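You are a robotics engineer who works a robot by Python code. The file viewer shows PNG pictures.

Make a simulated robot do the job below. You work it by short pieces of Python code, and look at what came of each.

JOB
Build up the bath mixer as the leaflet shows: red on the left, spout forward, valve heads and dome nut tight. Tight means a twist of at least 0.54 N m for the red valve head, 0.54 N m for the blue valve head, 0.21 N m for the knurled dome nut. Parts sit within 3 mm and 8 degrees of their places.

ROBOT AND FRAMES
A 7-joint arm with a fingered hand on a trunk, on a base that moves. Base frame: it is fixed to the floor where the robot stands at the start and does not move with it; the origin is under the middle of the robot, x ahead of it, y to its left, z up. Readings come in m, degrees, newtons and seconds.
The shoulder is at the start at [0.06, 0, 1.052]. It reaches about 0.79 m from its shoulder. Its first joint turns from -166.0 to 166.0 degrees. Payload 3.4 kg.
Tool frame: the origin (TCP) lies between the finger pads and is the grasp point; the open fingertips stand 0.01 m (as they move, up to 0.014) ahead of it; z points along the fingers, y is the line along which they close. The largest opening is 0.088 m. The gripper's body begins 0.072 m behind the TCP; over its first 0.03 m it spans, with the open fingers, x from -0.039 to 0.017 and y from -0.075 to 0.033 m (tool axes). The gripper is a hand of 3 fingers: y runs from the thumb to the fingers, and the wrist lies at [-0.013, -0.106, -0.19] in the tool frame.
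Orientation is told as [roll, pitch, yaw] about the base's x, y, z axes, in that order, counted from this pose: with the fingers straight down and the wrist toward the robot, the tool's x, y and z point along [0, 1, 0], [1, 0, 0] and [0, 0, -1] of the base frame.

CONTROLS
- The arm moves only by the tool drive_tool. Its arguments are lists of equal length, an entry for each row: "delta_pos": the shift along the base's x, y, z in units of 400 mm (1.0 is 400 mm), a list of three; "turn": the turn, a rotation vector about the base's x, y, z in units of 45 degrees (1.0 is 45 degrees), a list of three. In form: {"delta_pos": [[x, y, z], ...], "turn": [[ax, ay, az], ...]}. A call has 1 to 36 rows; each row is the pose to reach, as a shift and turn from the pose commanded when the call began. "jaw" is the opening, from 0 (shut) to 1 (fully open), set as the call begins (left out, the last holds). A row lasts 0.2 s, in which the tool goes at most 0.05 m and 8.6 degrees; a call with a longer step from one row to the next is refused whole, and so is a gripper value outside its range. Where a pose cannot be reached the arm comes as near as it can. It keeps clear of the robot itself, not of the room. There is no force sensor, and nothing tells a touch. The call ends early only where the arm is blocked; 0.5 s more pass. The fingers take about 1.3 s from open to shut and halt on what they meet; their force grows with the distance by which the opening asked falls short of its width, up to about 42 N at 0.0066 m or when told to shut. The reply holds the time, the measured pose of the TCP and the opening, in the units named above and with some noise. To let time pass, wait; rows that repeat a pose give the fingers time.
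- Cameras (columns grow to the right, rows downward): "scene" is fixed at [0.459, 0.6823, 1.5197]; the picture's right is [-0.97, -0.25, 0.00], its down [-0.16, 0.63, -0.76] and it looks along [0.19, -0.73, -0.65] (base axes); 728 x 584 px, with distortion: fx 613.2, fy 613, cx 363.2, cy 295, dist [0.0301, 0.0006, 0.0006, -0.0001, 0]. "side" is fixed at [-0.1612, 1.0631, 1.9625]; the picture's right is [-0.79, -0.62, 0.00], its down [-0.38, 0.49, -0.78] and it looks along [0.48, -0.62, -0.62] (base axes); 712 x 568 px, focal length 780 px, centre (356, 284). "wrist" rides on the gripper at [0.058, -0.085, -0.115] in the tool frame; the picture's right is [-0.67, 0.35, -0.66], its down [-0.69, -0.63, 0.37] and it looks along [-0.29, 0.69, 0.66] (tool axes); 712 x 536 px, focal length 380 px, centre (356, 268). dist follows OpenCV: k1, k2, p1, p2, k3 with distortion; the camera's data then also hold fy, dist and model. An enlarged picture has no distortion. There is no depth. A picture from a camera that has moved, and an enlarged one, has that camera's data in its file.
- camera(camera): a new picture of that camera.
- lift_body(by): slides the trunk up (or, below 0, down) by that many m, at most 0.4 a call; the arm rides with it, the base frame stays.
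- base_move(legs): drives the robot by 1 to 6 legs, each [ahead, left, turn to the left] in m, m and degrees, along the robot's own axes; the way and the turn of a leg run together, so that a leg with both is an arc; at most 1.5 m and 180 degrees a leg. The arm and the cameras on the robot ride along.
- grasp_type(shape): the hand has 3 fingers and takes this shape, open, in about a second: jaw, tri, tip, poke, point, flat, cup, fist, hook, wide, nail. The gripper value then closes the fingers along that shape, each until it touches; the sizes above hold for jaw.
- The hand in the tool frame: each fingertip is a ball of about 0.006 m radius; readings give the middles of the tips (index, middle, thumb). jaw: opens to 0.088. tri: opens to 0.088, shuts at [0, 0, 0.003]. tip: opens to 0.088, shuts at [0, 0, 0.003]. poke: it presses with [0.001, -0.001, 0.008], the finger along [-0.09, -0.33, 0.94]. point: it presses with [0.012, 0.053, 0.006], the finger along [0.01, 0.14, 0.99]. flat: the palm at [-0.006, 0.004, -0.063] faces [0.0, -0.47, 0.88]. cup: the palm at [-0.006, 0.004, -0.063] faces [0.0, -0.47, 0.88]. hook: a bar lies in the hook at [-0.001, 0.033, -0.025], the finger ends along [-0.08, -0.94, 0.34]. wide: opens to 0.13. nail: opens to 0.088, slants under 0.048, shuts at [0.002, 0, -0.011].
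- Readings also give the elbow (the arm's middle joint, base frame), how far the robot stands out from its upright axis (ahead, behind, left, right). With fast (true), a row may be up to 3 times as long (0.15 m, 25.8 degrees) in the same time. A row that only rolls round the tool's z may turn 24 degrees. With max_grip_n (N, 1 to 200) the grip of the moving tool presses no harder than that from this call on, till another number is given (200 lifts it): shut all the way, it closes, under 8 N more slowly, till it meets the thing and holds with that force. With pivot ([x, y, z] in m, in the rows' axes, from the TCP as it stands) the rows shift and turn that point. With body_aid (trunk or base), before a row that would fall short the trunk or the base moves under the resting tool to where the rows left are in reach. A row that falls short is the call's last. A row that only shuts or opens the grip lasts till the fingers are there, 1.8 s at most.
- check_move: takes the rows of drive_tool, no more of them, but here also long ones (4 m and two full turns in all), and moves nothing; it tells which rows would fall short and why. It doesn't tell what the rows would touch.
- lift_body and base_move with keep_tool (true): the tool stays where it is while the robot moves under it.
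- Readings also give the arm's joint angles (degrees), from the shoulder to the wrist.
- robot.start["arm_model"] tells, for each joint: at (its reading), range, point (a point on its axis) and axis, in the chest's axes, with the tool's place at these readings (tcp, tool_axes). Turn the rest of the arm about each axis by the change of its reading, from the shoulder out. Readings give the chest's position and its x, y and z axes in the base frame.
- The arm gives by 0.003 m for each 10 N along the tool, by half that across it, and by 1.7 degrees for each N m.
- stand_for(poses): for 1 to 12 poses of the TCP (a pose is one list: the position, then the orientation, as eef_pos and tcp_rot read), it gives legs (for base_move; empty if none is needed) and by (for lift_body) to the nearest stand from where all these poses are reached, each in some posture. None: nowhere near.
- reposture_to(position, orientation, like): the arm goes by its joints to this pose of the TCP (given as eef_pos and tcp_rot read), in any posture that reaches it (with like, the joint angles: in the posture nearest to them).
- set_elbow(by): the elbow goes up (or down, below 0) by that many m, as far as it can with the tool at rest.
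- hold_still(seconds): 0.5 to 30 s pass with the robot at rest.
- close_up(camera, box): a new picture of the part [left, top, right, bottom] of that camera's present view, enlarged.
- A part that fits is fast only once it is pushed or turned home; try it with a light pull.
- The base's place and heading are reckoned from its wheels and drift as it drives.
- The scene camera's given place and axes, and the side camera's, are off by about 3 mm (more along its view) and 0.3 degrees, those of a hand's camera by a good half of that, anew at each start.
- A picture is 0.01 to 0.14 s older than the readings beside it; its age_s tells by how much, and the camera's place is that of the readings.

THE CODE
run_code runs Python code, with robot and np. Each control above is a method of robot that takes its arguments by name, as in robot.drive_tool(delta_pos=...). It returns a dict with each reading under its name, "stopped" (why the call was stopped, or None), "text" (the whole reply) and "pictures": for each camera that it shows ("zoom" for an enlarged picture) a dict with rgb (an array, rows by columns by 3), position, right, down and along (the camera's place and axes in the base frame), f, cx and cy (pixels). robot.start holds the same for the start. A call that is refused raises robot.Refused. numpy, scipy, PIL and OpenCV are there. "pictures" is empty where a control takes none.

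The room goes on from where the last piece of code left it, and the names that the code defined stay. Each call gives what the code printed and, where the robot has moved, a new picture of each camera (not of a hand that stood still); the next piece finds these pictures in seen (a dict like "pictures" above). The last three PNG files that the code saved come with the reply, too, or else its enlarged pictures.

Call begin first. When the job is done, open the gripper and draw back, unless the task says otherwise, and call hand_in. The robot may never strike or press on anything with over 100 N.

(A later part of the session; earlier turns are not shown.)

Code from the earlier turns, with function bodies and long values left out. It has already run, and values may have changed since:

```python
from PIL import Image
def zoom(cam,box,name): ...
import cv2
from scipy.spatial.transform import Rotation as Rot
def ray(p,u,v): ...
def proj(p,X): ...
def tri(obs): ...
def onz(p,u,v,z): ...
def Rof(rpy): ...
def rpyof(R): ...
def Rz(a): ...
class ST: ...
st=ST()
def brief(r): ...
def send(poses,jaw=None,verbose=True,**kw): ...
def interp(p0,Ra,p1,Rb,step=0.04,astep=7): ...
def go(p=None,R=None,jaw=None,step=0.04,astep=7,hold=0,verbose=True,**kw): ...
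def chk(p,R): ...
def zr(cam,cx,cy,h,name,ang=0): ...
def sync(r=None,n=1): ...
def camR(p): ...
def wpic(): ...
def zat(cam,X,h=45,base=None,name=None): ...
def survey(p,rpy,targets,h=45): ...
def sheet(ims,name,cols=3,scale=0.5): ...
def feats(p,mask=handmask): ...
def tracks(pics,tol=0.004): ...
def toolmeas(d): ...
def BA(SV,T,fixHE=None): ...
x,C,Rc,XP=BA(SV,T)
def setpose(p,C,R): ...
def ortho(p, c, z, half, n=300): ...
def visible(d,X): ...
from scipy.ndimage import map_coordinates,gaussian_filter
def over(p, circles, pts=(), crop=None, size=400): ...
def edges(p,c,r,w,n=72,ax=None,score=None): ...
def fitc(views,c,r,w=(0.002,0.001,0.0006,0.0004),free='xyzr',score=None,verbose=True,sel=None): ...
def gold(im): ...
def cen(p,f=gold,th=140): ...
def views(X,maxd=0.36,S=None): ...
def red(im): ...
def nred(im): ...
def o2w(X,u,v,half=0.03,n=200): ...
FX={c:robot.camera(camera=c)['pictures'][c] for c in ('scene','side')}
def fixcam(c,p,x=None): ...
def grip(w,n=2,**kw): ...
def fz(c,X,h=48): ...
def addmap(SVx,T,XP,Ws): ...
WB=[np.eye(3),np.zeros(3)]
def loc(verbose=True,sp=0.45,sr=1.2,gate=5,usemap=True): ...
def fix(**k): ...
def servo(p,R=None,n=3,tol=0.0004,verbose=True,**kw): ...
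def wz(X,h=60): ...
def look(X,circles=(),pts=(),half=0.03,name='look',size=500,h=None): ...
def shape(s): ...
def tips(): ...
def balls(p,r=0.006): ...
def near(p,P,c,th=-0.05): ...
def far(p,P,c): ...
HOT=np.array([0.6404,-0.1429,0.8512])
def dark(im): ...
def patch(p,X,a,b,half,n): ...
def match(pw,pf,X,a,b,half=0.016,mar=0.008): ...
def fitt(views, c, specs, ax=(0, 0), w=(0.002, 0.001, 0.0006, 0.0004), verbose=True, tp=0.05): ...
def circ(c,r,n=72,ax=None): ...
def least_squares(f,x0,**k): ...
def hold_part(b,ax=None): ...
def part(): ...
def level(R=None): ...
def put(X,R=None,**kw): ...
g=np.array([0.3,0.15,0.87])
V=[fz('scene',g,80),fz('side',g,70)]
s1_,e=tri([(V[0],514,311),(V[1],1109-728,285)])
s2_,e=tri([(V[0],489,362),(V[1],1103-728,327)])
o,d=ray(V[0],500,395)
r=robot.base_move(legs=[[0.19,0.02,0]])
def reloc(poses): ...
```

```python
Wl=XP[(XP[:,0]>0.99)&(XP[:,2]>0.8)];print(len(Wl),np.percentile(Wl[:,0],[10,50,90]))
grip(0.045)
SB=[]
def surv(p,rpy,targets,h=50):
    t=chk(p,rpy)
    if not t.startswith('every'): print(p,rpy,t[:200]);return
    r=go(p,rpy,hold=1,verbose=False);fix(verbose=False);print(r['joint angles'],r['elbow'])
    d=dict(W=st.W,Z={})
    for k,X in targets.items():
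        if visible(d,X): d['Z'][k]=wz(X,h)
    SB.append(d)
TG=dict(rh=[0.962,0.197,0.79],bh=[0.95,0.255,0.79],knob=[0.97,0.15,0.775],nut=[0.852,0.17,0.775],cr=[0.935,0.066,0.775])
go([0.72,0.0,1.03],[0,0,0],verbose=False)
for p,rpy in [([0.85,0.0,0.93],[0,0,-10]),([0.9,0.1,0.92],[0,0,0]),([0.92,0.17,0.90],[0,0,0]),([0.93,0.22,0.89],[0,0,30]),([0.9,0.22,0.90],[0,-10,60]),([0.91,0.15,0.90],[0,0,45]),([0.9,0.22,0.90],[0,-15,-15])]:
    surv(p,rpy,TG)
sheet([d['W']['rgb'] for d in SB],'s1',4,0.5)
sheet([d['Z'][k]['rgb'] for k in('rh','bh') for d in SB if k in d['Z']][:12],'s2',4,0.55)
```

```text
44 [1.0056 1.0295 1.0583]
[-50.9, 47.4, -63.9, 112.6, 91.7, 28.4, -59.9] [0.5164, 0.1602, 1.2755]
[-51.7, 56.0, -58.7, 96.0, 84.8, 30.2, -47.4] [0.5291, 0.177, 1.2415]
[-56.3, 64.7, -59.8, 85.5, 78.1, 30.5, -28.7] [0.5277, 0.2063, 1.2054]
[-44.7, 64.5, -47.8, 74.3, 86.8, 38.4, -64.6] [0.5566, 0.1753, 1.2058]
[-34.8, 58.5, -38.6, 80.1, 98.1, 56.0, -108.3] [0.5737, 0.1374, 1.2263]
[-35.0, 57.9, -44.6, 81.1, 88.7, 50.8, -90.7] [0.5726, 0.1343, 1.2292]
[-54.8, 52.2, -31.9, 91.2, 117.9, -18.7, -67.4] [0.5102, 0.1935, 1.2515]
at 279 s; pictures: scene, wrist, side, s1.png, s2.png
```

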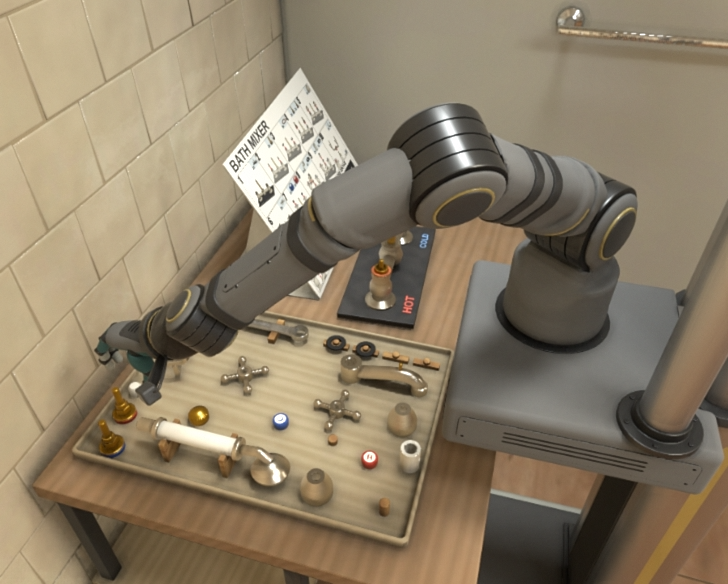

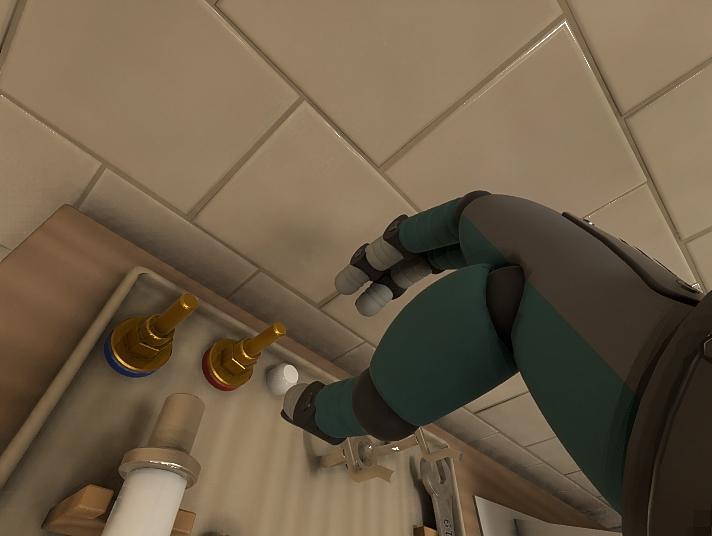

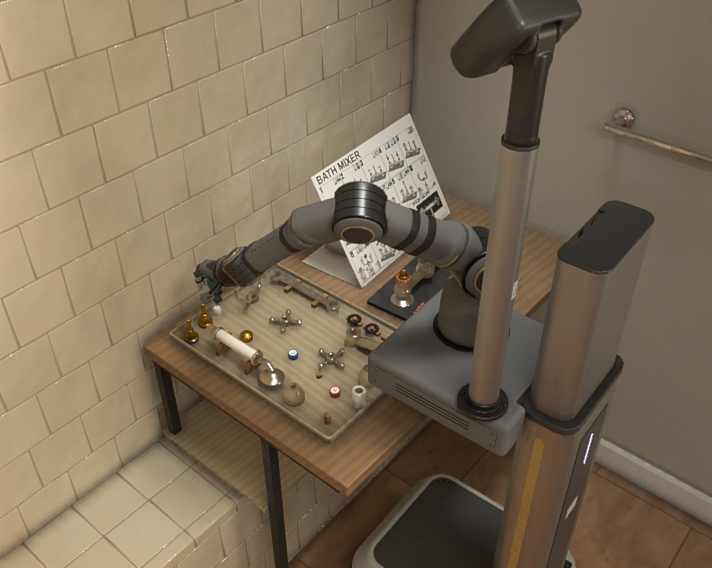

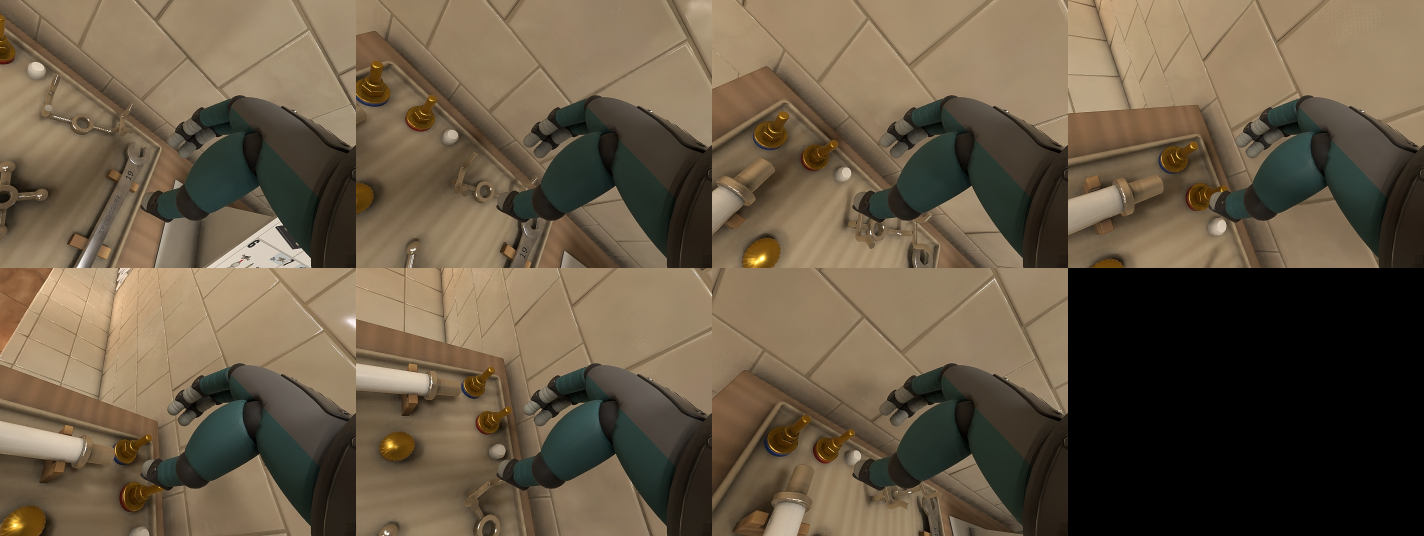

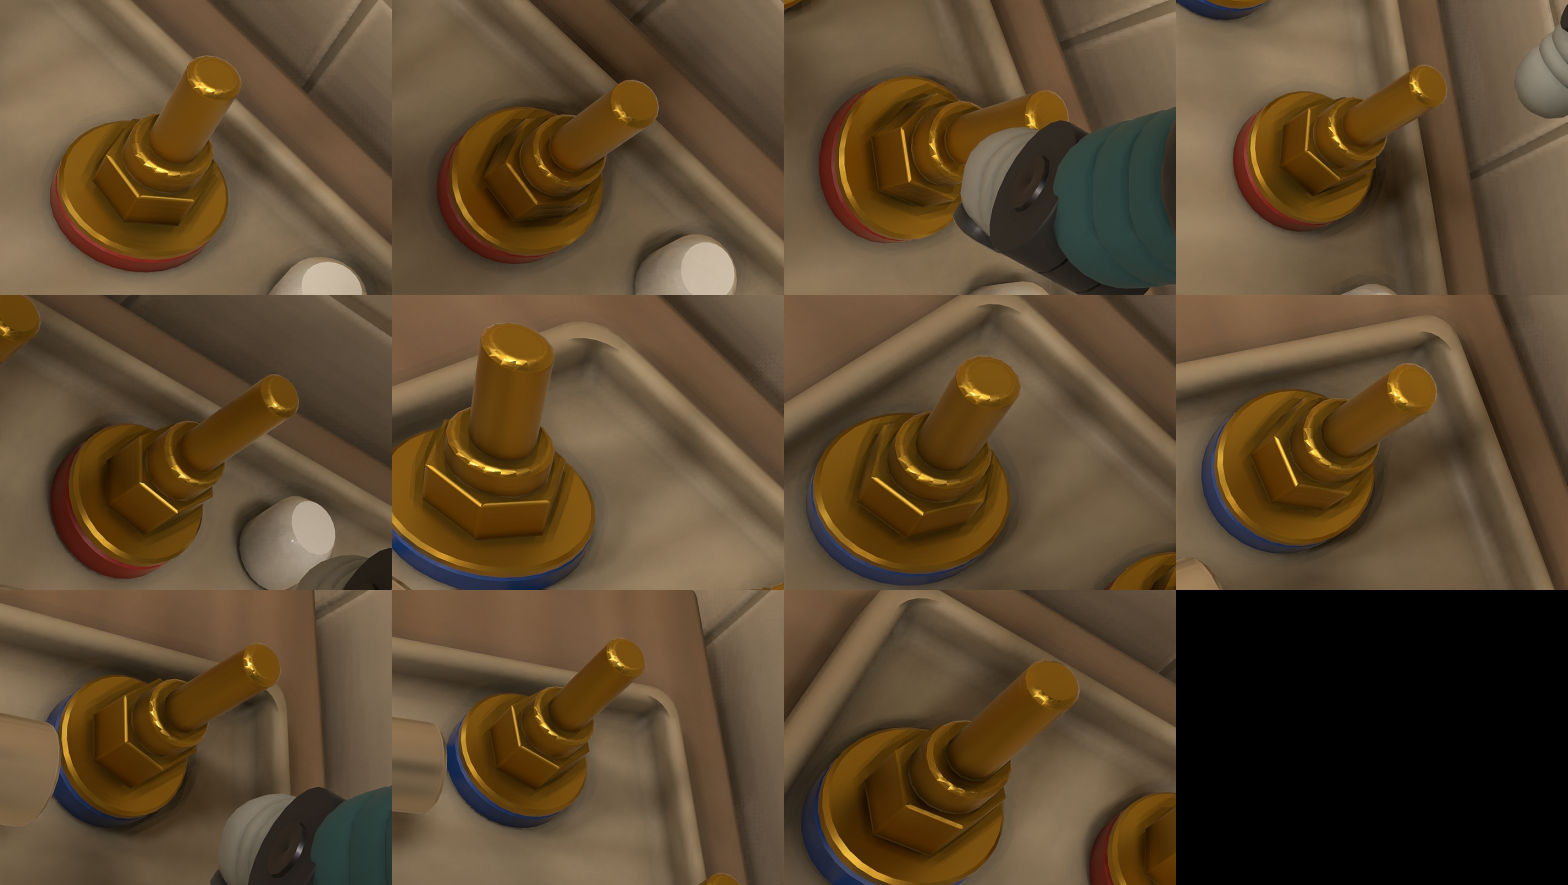

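```python
Vr=[d['Z']['rh'] for d in SB if 'rh' in d['Z']];Vb=[d['Z']['bh'] for d in SB if 'bh' in d['Z']]
k=1/0.55
tr,e=tri([(Vr[0],213*k,76*k),(Vr[1],245*k,101*k),(Vr[3],251*k,85*k),(Vr[4],281*k,98*k)]);print(tr,e)
tb,e=tri([(Vb[0],124*k,48*k),(Vb[1],206*k,83*k),(Vb[2],237*k,90*k),(Vb[3],261*k,73*k),(Vb[4],234*k,67*k),(Vb[5],271*k,91*k)]);print(tb,e)
Fr=[fz(c,tr-[0,0,0.025]) for c in FX];Fb=[fz(c,tb-[0,0,0.025]) for c in FX]
RH,_=fitc([Vr[i] for i in(0,1,3,4)]+Fr,[tr[0],tr[1],0.7645],0.017,sel=near,free='xyzr',w=(0.0015,0.001,0.0005))
BH,_=fitc(Vb[1:]+Fb,[tb[0],tb[1],0.7645],0.017,sel=near,free='xyzr',w=(0.0015,0.001,0.0005))
def vortho(p,c,half=0.035,zc=None,n=560):
    # picture on the upright plane through c that faces the camera
    d=(p['position']-c);d[2]=0;d/=np.linalg.norm(d);a=np.cross([0,0,1],d)
    g=(np.arange(n)+0.5)/n*2*half-half;A,B=np.meshgrid(g,-g)
    uv=proj(p,c+A.reshape(-1,1)*a+B.reshape(-1,1)*np.array([0,0,1])).reshape(n,n,2).astype(np.float32)
    im=cv2.remap(p['rgb'],uv[...,0],uv[...,1],cv2.INTER_CUBIC)
    for z in np.arange(np.ceil((c[2]-half)*200)/200,c[2]+half,0.005):
        v=int(round((c[2]+half-z)/(2*half)*n));cv2.line(im,(0,v),(25,v),(0,255,0),1);cv2.line(im,(n//2-3,v),(n//2+3,v),(0,255,0),1);cv2.putText(im,'%d'%round(z*1000),(28,v+4),0,0.4,(0,255,0),1)
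    for x in np.arange(-0.03,0.031,0.005):
        u=int(round((x+half)/(2*half)*n));cv2.line(im,(u,n-12),(u,n),(0,255,0),1)
    return im
c=np.array([tr[0],tr[1],0.79])
sheet([vortho(Vr[4],c),vortho(Fr[0],c),vortho(Fr[1],c)],'look',3,1)
```

```text
[0.9553 0.2004 0.8258] [0.0004, 0.0009, 0.0009, 0.0004]
[0.9411 0.2574 0.8258] [0.0006, 0.0007, 0.0007, 0.0009, 0.0007, 0.0008]
fit [955.62 200.25 764.11  16.43] n 214 med 0.172
fit [940.59 257.32 765.81  16.46] n 232 med 0.165
at 279 s; pictures: look.png
```

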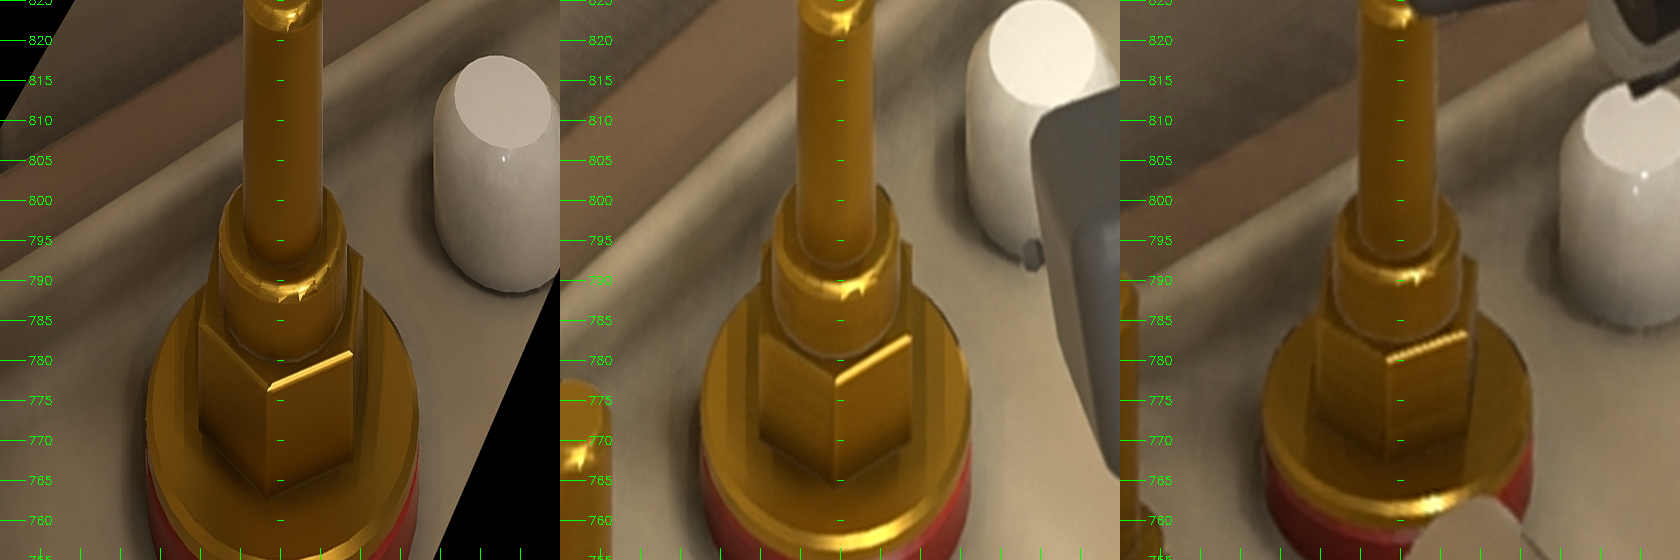

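```python
RH=np.array([0.9555,0.2003,0.7645]);BH=np.array([0.9409,0.2574,0.7645])
def hexpts(c,ang,n=8,ax=None,R=0.01097):
    a=np.radians(ang+30+60*np.arange(7));C=np.stack([R*np.cos(a),R*np.sin(a),0*a],1)
    return np.array(c)+np.concatenate([C[i]+(C[i+1]-C[i])*np.linspace(0.1,0.9,n)[:,None] for i in range(6)])
def hexang(V,c,dzs=(0.0225,0.023,0.0235,0.024)):
    # angle of a flat's normal, mod 60
    best=[]
    for p in V:
        if '_gm' not in p:
            g=gaussian_filter(p['rgb'].astype(float).mean(2),1.5);p['_gm']=np.sqrt(np.hypot(*np.gradient(g)))
    A=np.arange(-30,30,1.0)
    S=np.array([[sum(map_coordinates(p['_gm'],proj(p,hexpts(c+[0,0,dz],a,12))[:,::-1].T,order=1).mean() for p in V) for a in A] for dz in dzs])
    i,j=np.unravel_index(S.argmax(),S.shape);return A[j],dzs[i]
def overh(p,c,ang,half=0.03,size=400,circles=()):
    im=over(p,circles,crop=(c,half),size=size)
    uv=proj(p,c);hp=half*p['f']/((c-p['position'])@p['along']);s=size/(2*hp)
    for u,v in (proj(p,hexpts(c,ang,6))-uv+hp)*s: cv2.circle(im,(int(round(u)),int(round(v))),1,(255,0,255),-1)
    return im
ar=hexang([Vr[i] for i in(0,1,3,4)]+Fr,RH);ab=hexang(Vb[1:]+Fb,BH);print(ar,ab)
sheet([overh(p,RH+[0,0,ar[1]],ar[0],circles=[(RH,0.0165)]) for p in (Vr[0],Vr[3],Fr[0])]+[overh(p,BH+[0,0,ab[1]],ab[0],circles=[(BH,0.0165)]) for p in (Vb[1],Vb[4],Fb[0])],'look',3,1)
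```

```text
(np.float64(-11.0), 0.024) (np.float64(9.0), 0.024)
at 279 s; pictures: look.png
```

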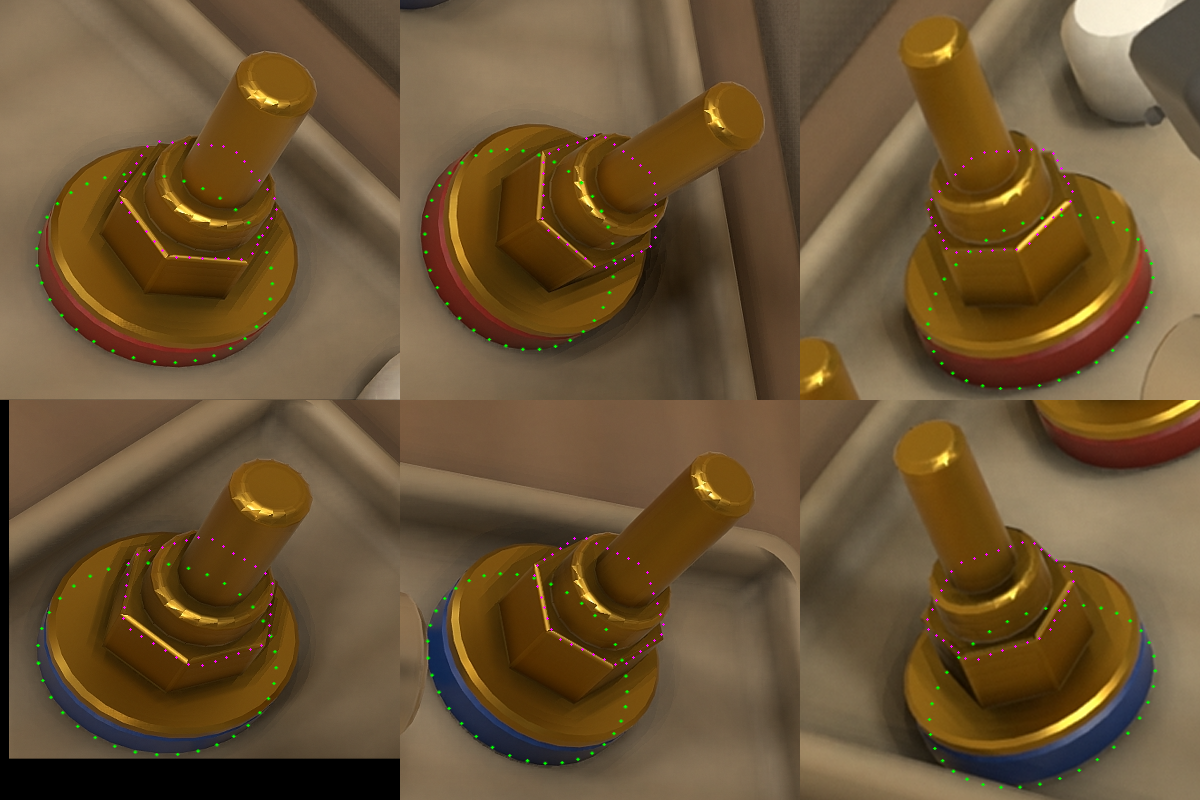

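```python
grip(0.036)
Rg=Rof([0,0,-11])
go([RH[0],RH[1],0.87],Rg,verbose=False)
servo([RH[0],RH[1],0.84],Rg,n=2)
servo([RH[0],RH[1],0.786],Rg,step=0.01,n=3,tol=0.0006)
def band(im): return (im[...,0]-im[...,1]*1.15)/(im[...,0]+10)*200
X=RH+[0,0,0.02];V=look(X,name=None,half=0.04)
a,_=fitc(V[:1],RH,0.0165,sel=near,free='xy',w=(0.0015,0.001,0.0005),score=band);print(st.mR.T@(a-st.mp))
sheet([over(p,balls(p)+[(a,0.0165)],crop=(X,0.04),size=500) for p in V],'look',3,1);print(st.last['fingertips'])
```

```text
servo 1 [956.7 200.4 841.4] [  0.17  -0.11 -11.04] open 0.0364 q [-20.2, 64.7, 1.9, 62.8, 132.5, -27.5, -110.4]
servo 2 [954.7 199.9 786.5] [ -0.62  -0.11 -11.37] open 0.035 q [-22.4, 73.6, -1.8, 56.8, 132.8, -25.3, -107.4]
fit [954.9  201.23 764.5   16.5 ] n 28 med 0.072
[ 0.0016 -0.0001  0.0219]
[[0.0073, 0.0237, 0.0038], [-0.0082, 0.0237, 0.0028], [-0.0001, -0.0258, 0.0034]]
at 286 s; pictures: scene, wrist, side, look.png
```

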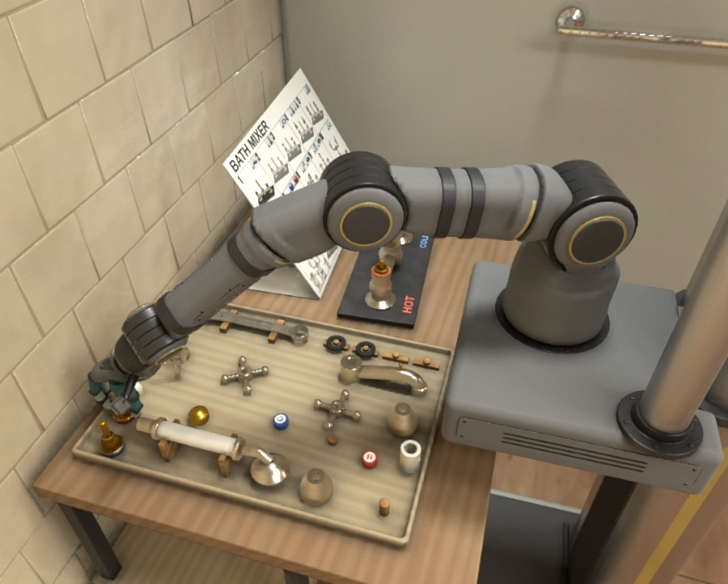

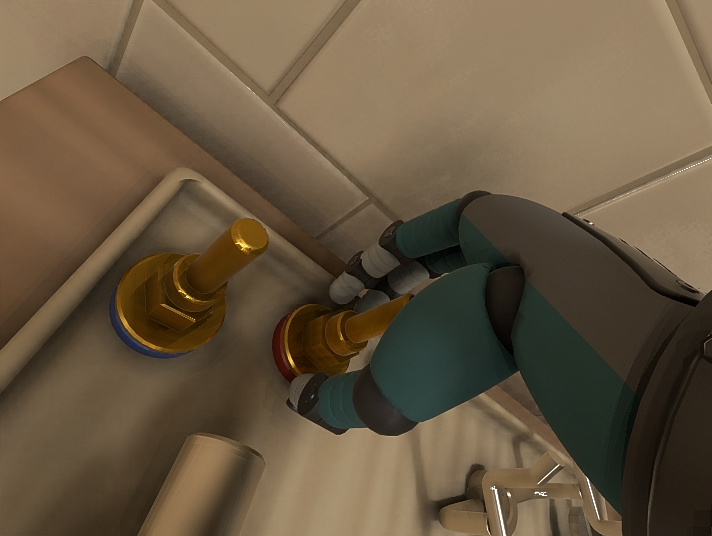

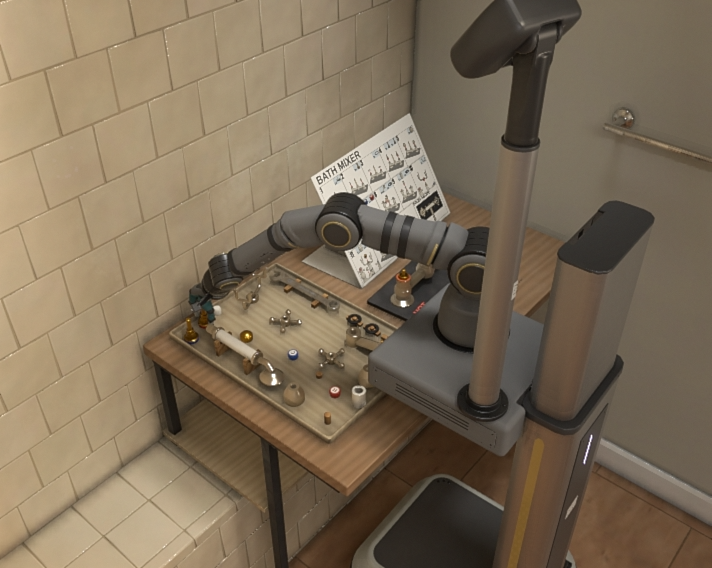

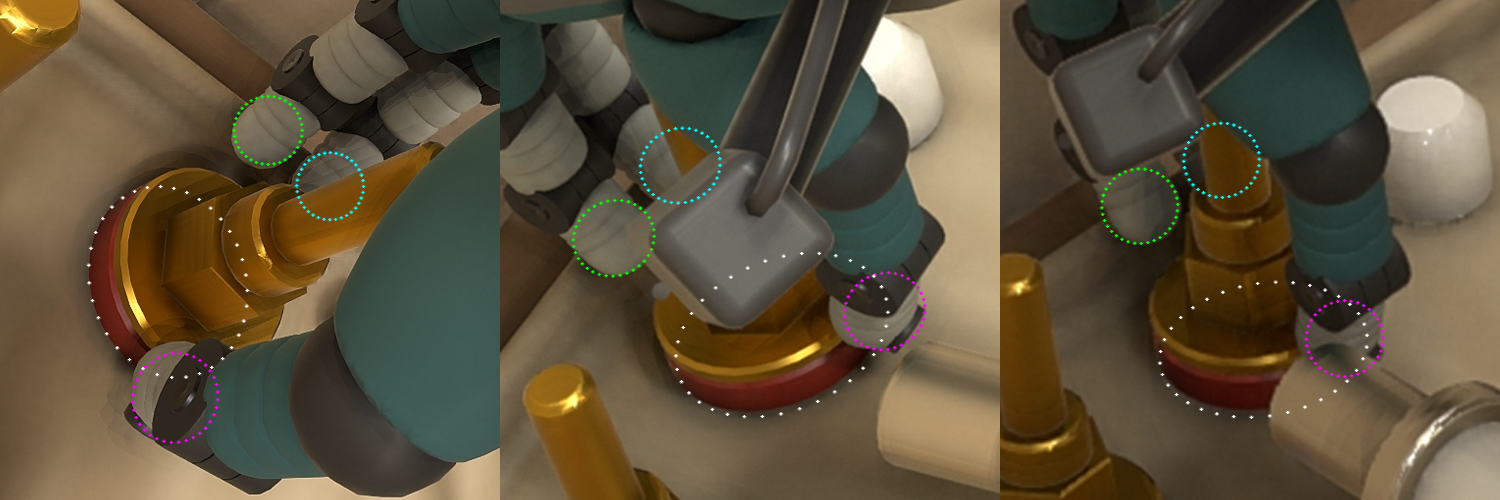

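```python
go(st.p+st.R@[0.0015,0.0003,0.0005],Rg,hold=1,verbose=False)
r=grip(0.0,n=3,max_grip_n=15);print(r['opening'],r['fingertips'])
go(st.p+[0,0,0.03],step=0.006,hold=1,verbose=False);fix();print(st.last['opening'],st.last['fingertips'])
look(st.mp,half=0.045,size=450)
```

```text
0.0149 [[0.0082, 0.0119, 0.0038], [-0.0072, 0.0164, 0.0036], [0.0002, -0.0177, 0.0029]]
loc n 3 corr [0. 0. 0.] p [956.7 201.  815.3] rpy [  0.5   -0.05 -11.03] err [ 1.4 -0.3 -0.6]
0.0146 [[0.0082, 0.0119, 0.0038], [-0.0072, 0.0164, 0.0036], [-0.0008, -0.017, 0.0028]]
at 290 s; pictures: scene, wrist, side, look.png
```

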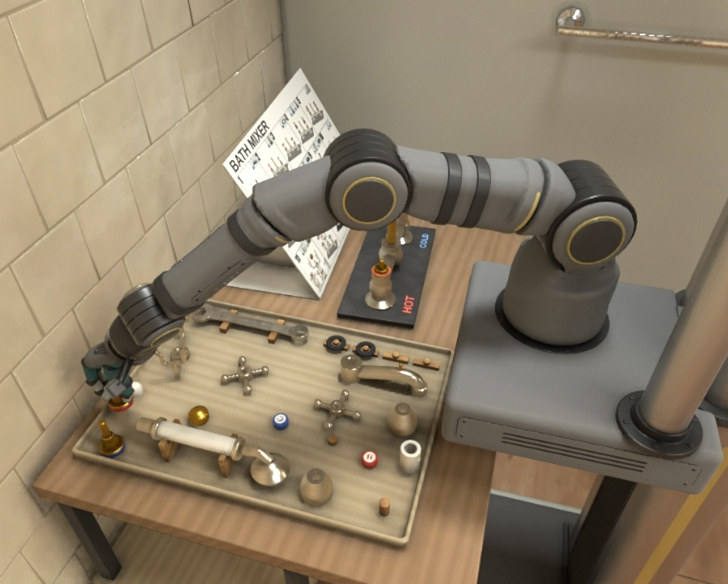

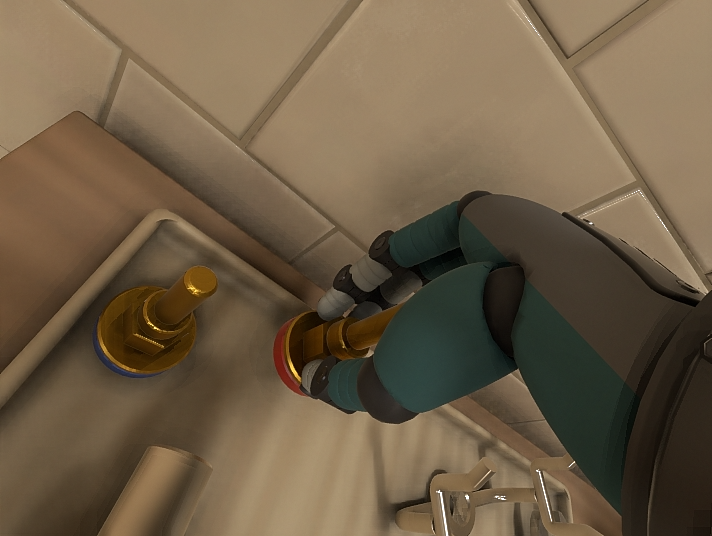

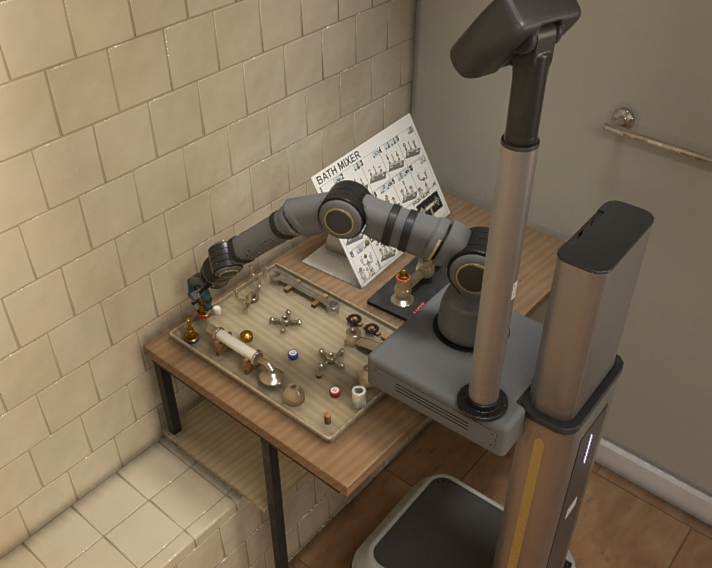

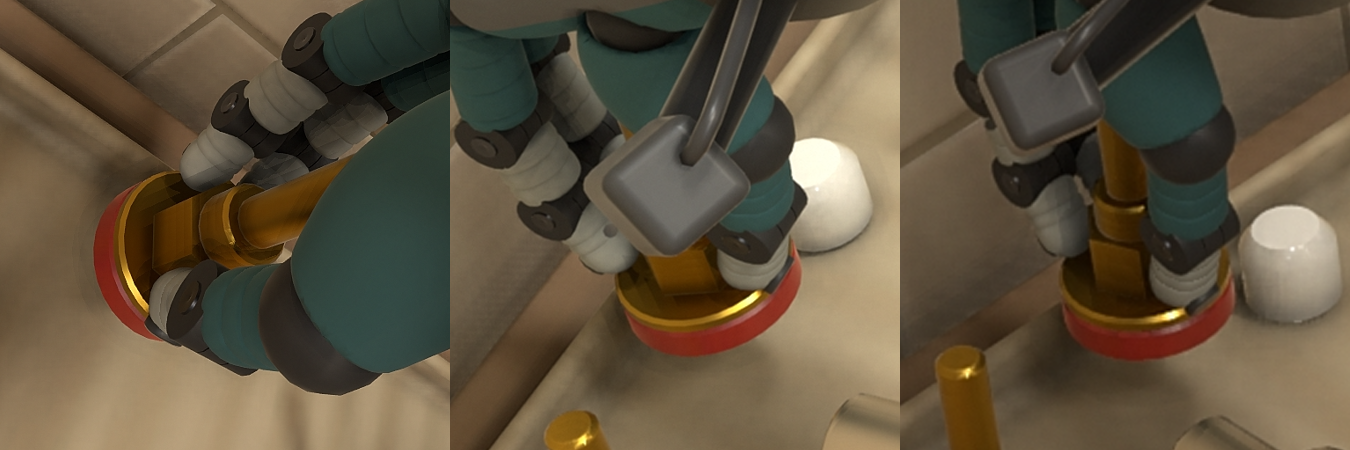

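```python
go([0.93,0.19,0.93],step=0.025,verbose=False);go([0.72,0.0,0.94],[0,0,0],step=0.03);go([0.66,-0.12,0.93],[0,0,10],step=0.03);print(st.last['elbow'])
def chkpath(L):
    P=[];p0,Ra=st.p,st.R
    for p,R in L:
        R=Rof(R) if np.ndim(R)==1 else R;P+=interp(p0,Ra,np.array(p,float),R,0.1,15);p0,Ra=np.array(p,float),R
    dp=[((np.array(p)-st.p)/0.4).tolist() for p,R in P];tu=[(Rot.from_matrix(R@st.R.T).as_rotvec(degrees=True)/45).tolist() for p,R in P]
    return len(P),robot.check_move(delta_pos=dp,turn=tu)['text'].split('\nfingertips')[0]
H=[HOT[0],HOT[1],0.868]
for y0,y1 in[(0,-120),(30,-90),(60,-60),(90,-30)]:
    print(y0,y1,chkpath([(H,[0,0,y0]),(H,[0,0,y1]),(H,[0,0,y0])]))
```

```text
t=294.3 pos=[ 0.7192 -0.0003  0.9394] rot=[ 0.  -0.1  0.2] open=0.0144 stop=None q=[-29.6, 3.8, -37.6, 143.2, 114.8, 7.4, -120.1]
t=296.5 pos=[ 0.6619 -0.1203  0.9307] rot=[-0.1 -0.1  9.9] open=0.0144 stop=None q=[-8.6, 10.3, -51.0, 141.7, 83.6, 35.6, -123.5]
[0.443, 0.0051, 1.3651]
0 -120 (17, 'would fall short: row 3, 4, 5, 6, 7, 14, 15, 16, 17 (row 3: joint 4 at its end (1 is at the shoulder); short by 0.003 m and 16.0 degrees; another posture of the arm reaches the last pose; with body_aid the robot looks for a place from which the rows are in reach)')
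30 -90 (18, 'would fall short: row 6, 7, 8, 9, 10, 13, 14, 15, 16, 17 (row 6: joint 4 at its end (1 is at the shoulder); short by 0.002 m and 17.0 degrees; another posture of the arm reaches the last pose; with body_aid the robot looks for a place from which the rows are in reach)')
60 -60 (20, 'would fall short: row 10, 11, 12, 13, 14, 15 (row 10: joint 4 at its end (1 is at the shoulder); short by 0.002 m and 17.0 degrees; another posture of the arm reaches the last pose; with body_aid the robot looks for a place from which the rows are in reach)')
90 -30 (22, 'would fall short: row 14, 15 (row 14: joint 4 at its end (1 is at the shoulder); short by 0.002 m and 17.0 degrees; another posture of the arm reaches the last pose; with body_aid the robot looks for a place from which the rows are in reach)')
at 296 s; pictures: scene, wrist, side
```

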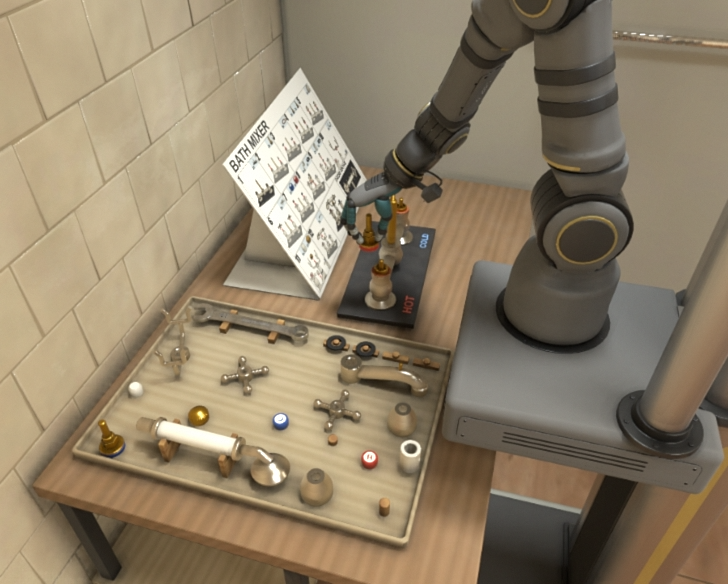

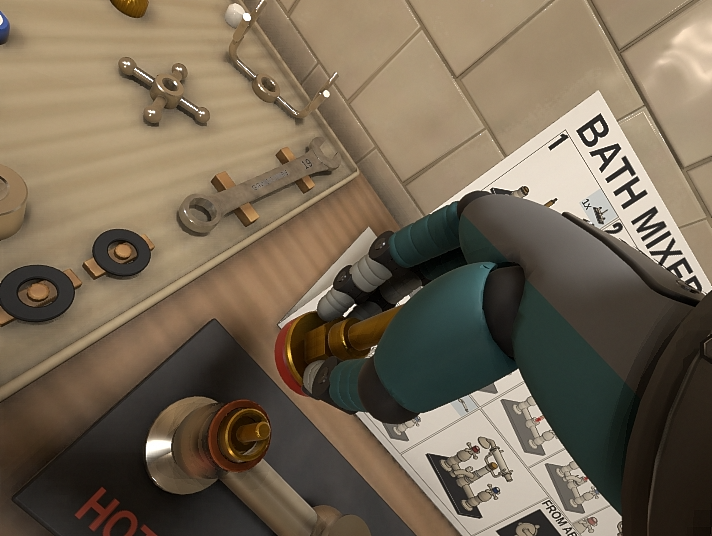

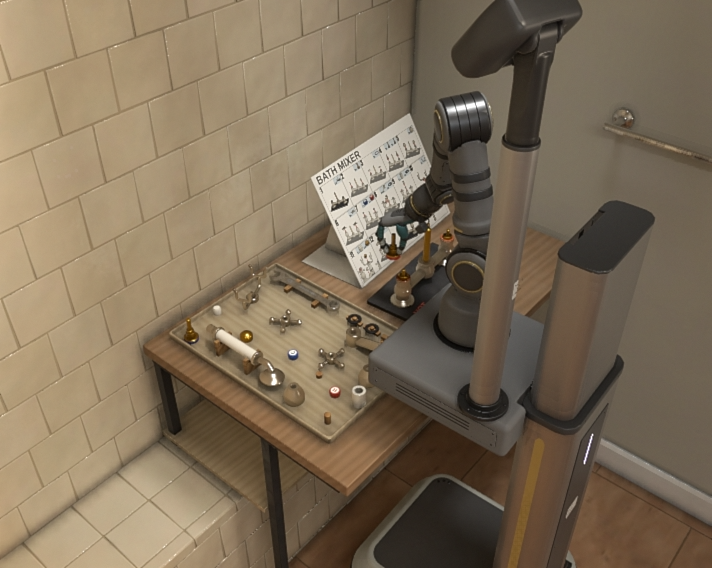

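```python
go([0.70,-0.08,0.95],[0,0,0],verbose=False)
r=robot.base_move(legs=[[-0.12,-0.03,0]]);print(brief(r),r['robot x, y, heading']);sync(r)
reloc([([0.62,-0.13,0.95],[0,0,0]),([0.64,-0.13,0.94],[0,0,-20]),([0.64,-0.14,0.93],[0,0,0])])
print(st.last['joint angles'],st.last['elbow'])
for y0,y1 in[(0,-120),(30,-90),(60,-60),(90,-30)]:
    print(y0,y1,chkpath([(H,[0,0,y0]),(H,[0,0,y1]),(H,[0,0,y0])]))
```

```text
t=298.9 pos=[ 0.5799 -0.1078  0.9518] rot=[-0.2  0.1  0.3] open=0.0144 stop=None q=[-18.6, 2.4, -45.0, 141.8, 82.7, 17.1, -103.3] [0.1844, -0.0112, 0.0]
loc n 129 corr [ 0.9 -0.1 -0.3] p [ 619.7 -131.5  949.2] rpy [-0.14  0.14  0.25] err [-0.3 -1.5 -0.8]
loc n 154 corr [ 0.3 -0.5 -0.9] p [ 640.5 -131.8  940.8] rpy [  0.29  -0.25 -20.  ] err [ 0.5 -1.8  0.8]
loc n 139 corr [ 0.4 -1.   0.1] p [ 639.8 -141.8  930.7] rpy [-0.11 -0.09  0.03] err [-0.2 -1.8  0.7]
[[ 0.028   0.0275 -0.1138]
 [ 0.1245 -0.0238 -0.0144]
 [ 0.0035 -0.0025 -0.2955]]
[[ 0.0972  0.8469 -0.1025]
 [-0.475   0.5447 -0.709 ]
 [-0.4492 -0.005   0.2843]]
loc n 126 corr [-0.2 -0.5  0.4] p [ 639.8 -141.8  930.6] rpy [-0.12 -0.1   0.03] err [-0.2 -1.8  0.6]
[-11.8, 22.3, -41.2, 126.4, 91.6, 27.8, -105.2] [0.3732, -0.0069, 1.3425]
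0 -120 (17, 'every row is in reach')
30 -90 (18, 'every row is in reach')
60 -60 (20, 'every row is in reach')
90 -30 (22, 'every row is in reach')
at 303 s; pictures: scene, wrist, side
```

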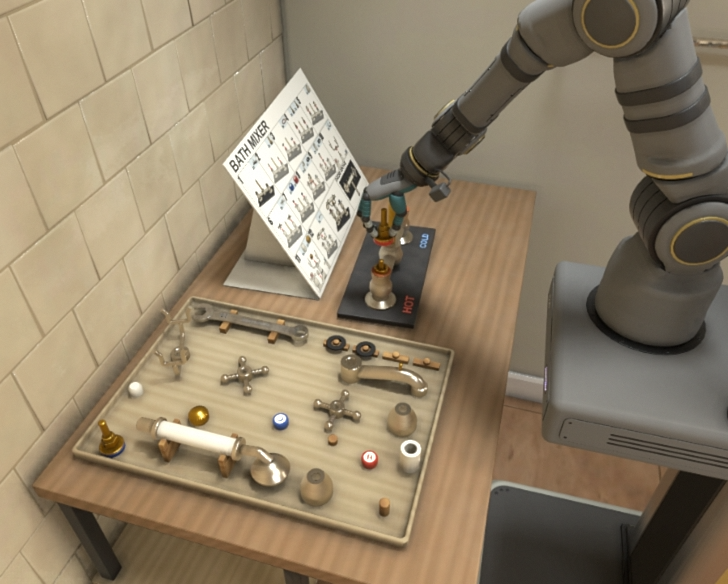

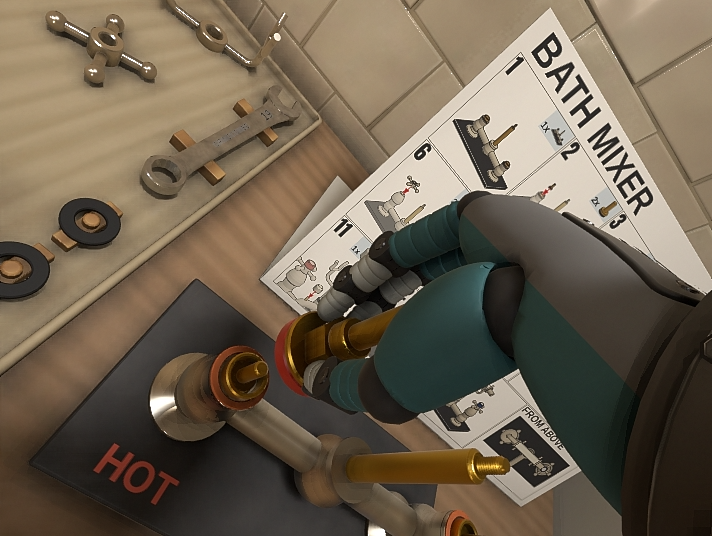

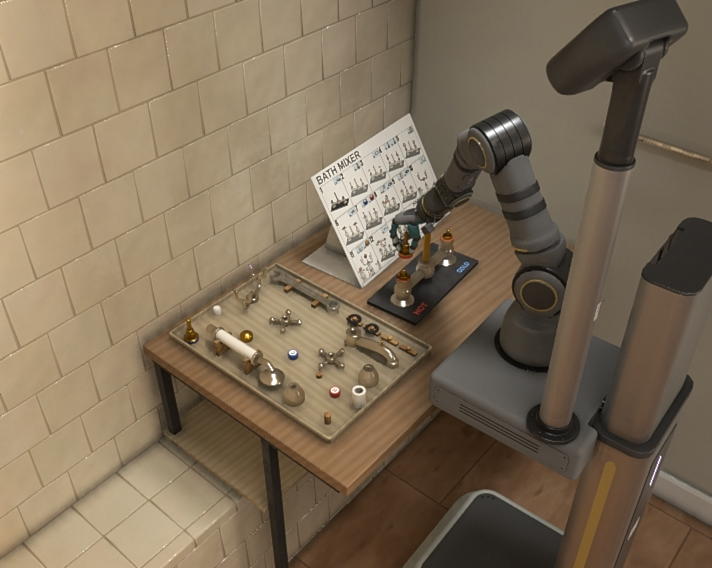

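```python
def AX(t): a=np.array([np.tan(np.radians(t[0])),np.tan(np.radians(t[1])),1]);return a/np.linalg.norm(a)
def samples(p,c,a,spec):
    kind=spec[0]
    if kind=='rim':   # ('rim',h,r,side,score)
        _,h,r,side,sc_=spec;cc=c+h*a;P=circ(cc,r,48,a);O=P+(P-cc)/r*0.001
        d=p['position']-cc;d=d-a*(d@a);d/=np.linalg.norm(d);k=(P-cc)@d/r
        m={'all':k>-2,'near':k>0.0,'far':k<0.0}[side];Tn=np.cross(a,P-cc)/r*0.001
        return P,O,P+Tn,m,sc_
    _,h0,h1,r,sc_=spec   # ('cyl',h0,h1,r,score)
    h=np.linspace(h0,h1,10);C=c+h[:,None]*a;n=np.cross(a,p['position']-C);n/=np.linalg.norm(n,axis=1)[:,None]
    P=np.r_[C+r*n,C-r*n];O=P+np.r_[n,-n]*0.001
    return P,O,P+a*0.001,np.ones(len(P),bool),sc_
def find(p,P,O,Tn,w,score):
    uv=proj(p,P);t=proj(p,Tn)-uv;nr=np.stack([t[:,1],-t[:,0]],1);nr/=np.linalg.norm(nr,axis=1)[:,None]
    nr*=np.sign(np.sum(nr*(proj(p,O)-uv),1))[:,None]
    pxm=p['f']/((P.mean(0)-p['position'])@p['along']);W=max(1.5,w*pxm);s=np.linspace(-W,W,41)
    Q=uv[:,None]+s[None,:,None]*nr[:,None]
    key='_g' if score is None else '_g'+score.__name__
    if key not in p:
        im=p['rgb'].astype(float)
        if score is not None: im=score(im)[...,None]
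        p[key]=gaussian_filter(im,(0.9,0.9,0))
    im=p[key];Vv=np.stack([map_coordinates(im[...,k],[Q[...,1],Q[...,0]],order=1,mode='nearest') for k in range(im.shape[2])],-1)
    G=np.gradient(gaussian_filter(Vv,(0,max(0.6,0.5/(s[1]-s[0])),0)),s,axis=1)
    g=np.linalg.norm(G,axis=2) if score is None else -G[...,0]
    k=g.argmax(1);ok=(k>0)&(k<40)&(uv[:,0]>2)&(uv[:,1]>2)&(uv[:,0]<im.shape[1]-3)&(uv[:,1]<im.shape[0]-3)&(g.max(1)>1.0)
    return Q[np.arange(len(P)),k],nr,ok,pxm
def fitp(V,c,a,specs,w=(0.002,0.0015,0.001,0.0006,0.0004),tp=0.02,zp=0.0,verbose=True):
    t0=np.degrees(np.arctan(np.array(a[:2])/a[2]));x0=np.r_[np.array(c)*1e3,t0];x=x0.copy()
    for ww in w:
        E=[]
        for p in V:
            for sp in specs:
                P,O,Tn,m,sc_=samples(p,x[:3]/1e3,AX(x[3:]),sp);q,nr,ok,pxm=find(p,P,O,Tn,ww,sc_);E.append((p,sp,q,nr,ok&m,pxm))
        def f(x): return np.r_[np.concatenate([(np.sum((proj(p,samples(p,x[:3]/1e3,AX(x[3:]),sp)[0])-q)*nr,1)/pxm*1e3)[ok] for p,sp,q,nr,ok,pxm in E]),(x[3:]-t0)*tp,(x[2]-x0[2])*zp]
        s=least_squares(f,x,loss='cauchy',f_scale=max(0.08,ww*150));x=s.x
    if verbose: print('fitp',np.round(x,2),'n',len(s.fun),'med',round(np.median(abs(s.fun)),3))
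    return x[:3]/1e3,AX(x[3:])
def overp(p,c,a,specs,X=None,half=0.04,size=450,circles=()):
    X=c if X is None else X
    im=over(p,circles,crop=(X,half),size=size);uv=proj(p,X);hp=half*p['f']/((X-p['position'])@p['along']);s=size/(2*hp)
    for sp in specs:
        P,O,Tn,m,_=samples(p,c,a,sp)
        for u,v in (proj(p,P[m])-uv+hp)*s: cv2.circle(im,(int(round(u*8)),int(round(v*8))),9,(255,255,255),-1,cv2.LINE_AA,3)
    return im
def measure(specs,mid=0.0,half=0.04,circles=(),update=True,size=450,use=(0,1,2),**kw):
    g,ga=part();X=g+mid*ga;V=look(X,name=None,half=half)
    b,a=fitp([V[i] for i in use],g,ga,specs,**kw)
    if update: hold_part(b,a)
    st.ims=[overp(p,b,a,specs,X,half,size,circles) for p in V];sheet(st.ims,'look',3,1)
    return b,a
def redband(im): return (im[...,0]-im[...,1]*1.5)/(im[...,0]+10)*120
HR=[('rim',0,0.0164,'near',redband),('cyl',0.036,0.058,0.005,gold),('cyl',0.0255,0.031,0.008,gold),('rim',0.0095,0.0168,'far',gold)]
servo([HOT[0],HOT[1],0.905],[0,0,0],n=1)
hold_part(st.mp+[-0.002,0.001,-0.0215])
b,a=measure(HR,0.025,0.045,w=(0.004,0.003,0.002,0.001,0.0006,0.0004),size=550)
```

```text
servo 0 [ 639.8 -142.9  904.5] [-0.11 -0.07  0.11] open 0.0144 q [-11.3, 28.3, -40.8, 126.2, 102.1, 30.5, -113.8]
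fitp [ 637.25 -143.39  883.4     1.23   -1.54] n 213 med 0.117
at 303 s; pictures: scene, wrist, side, look.png
```

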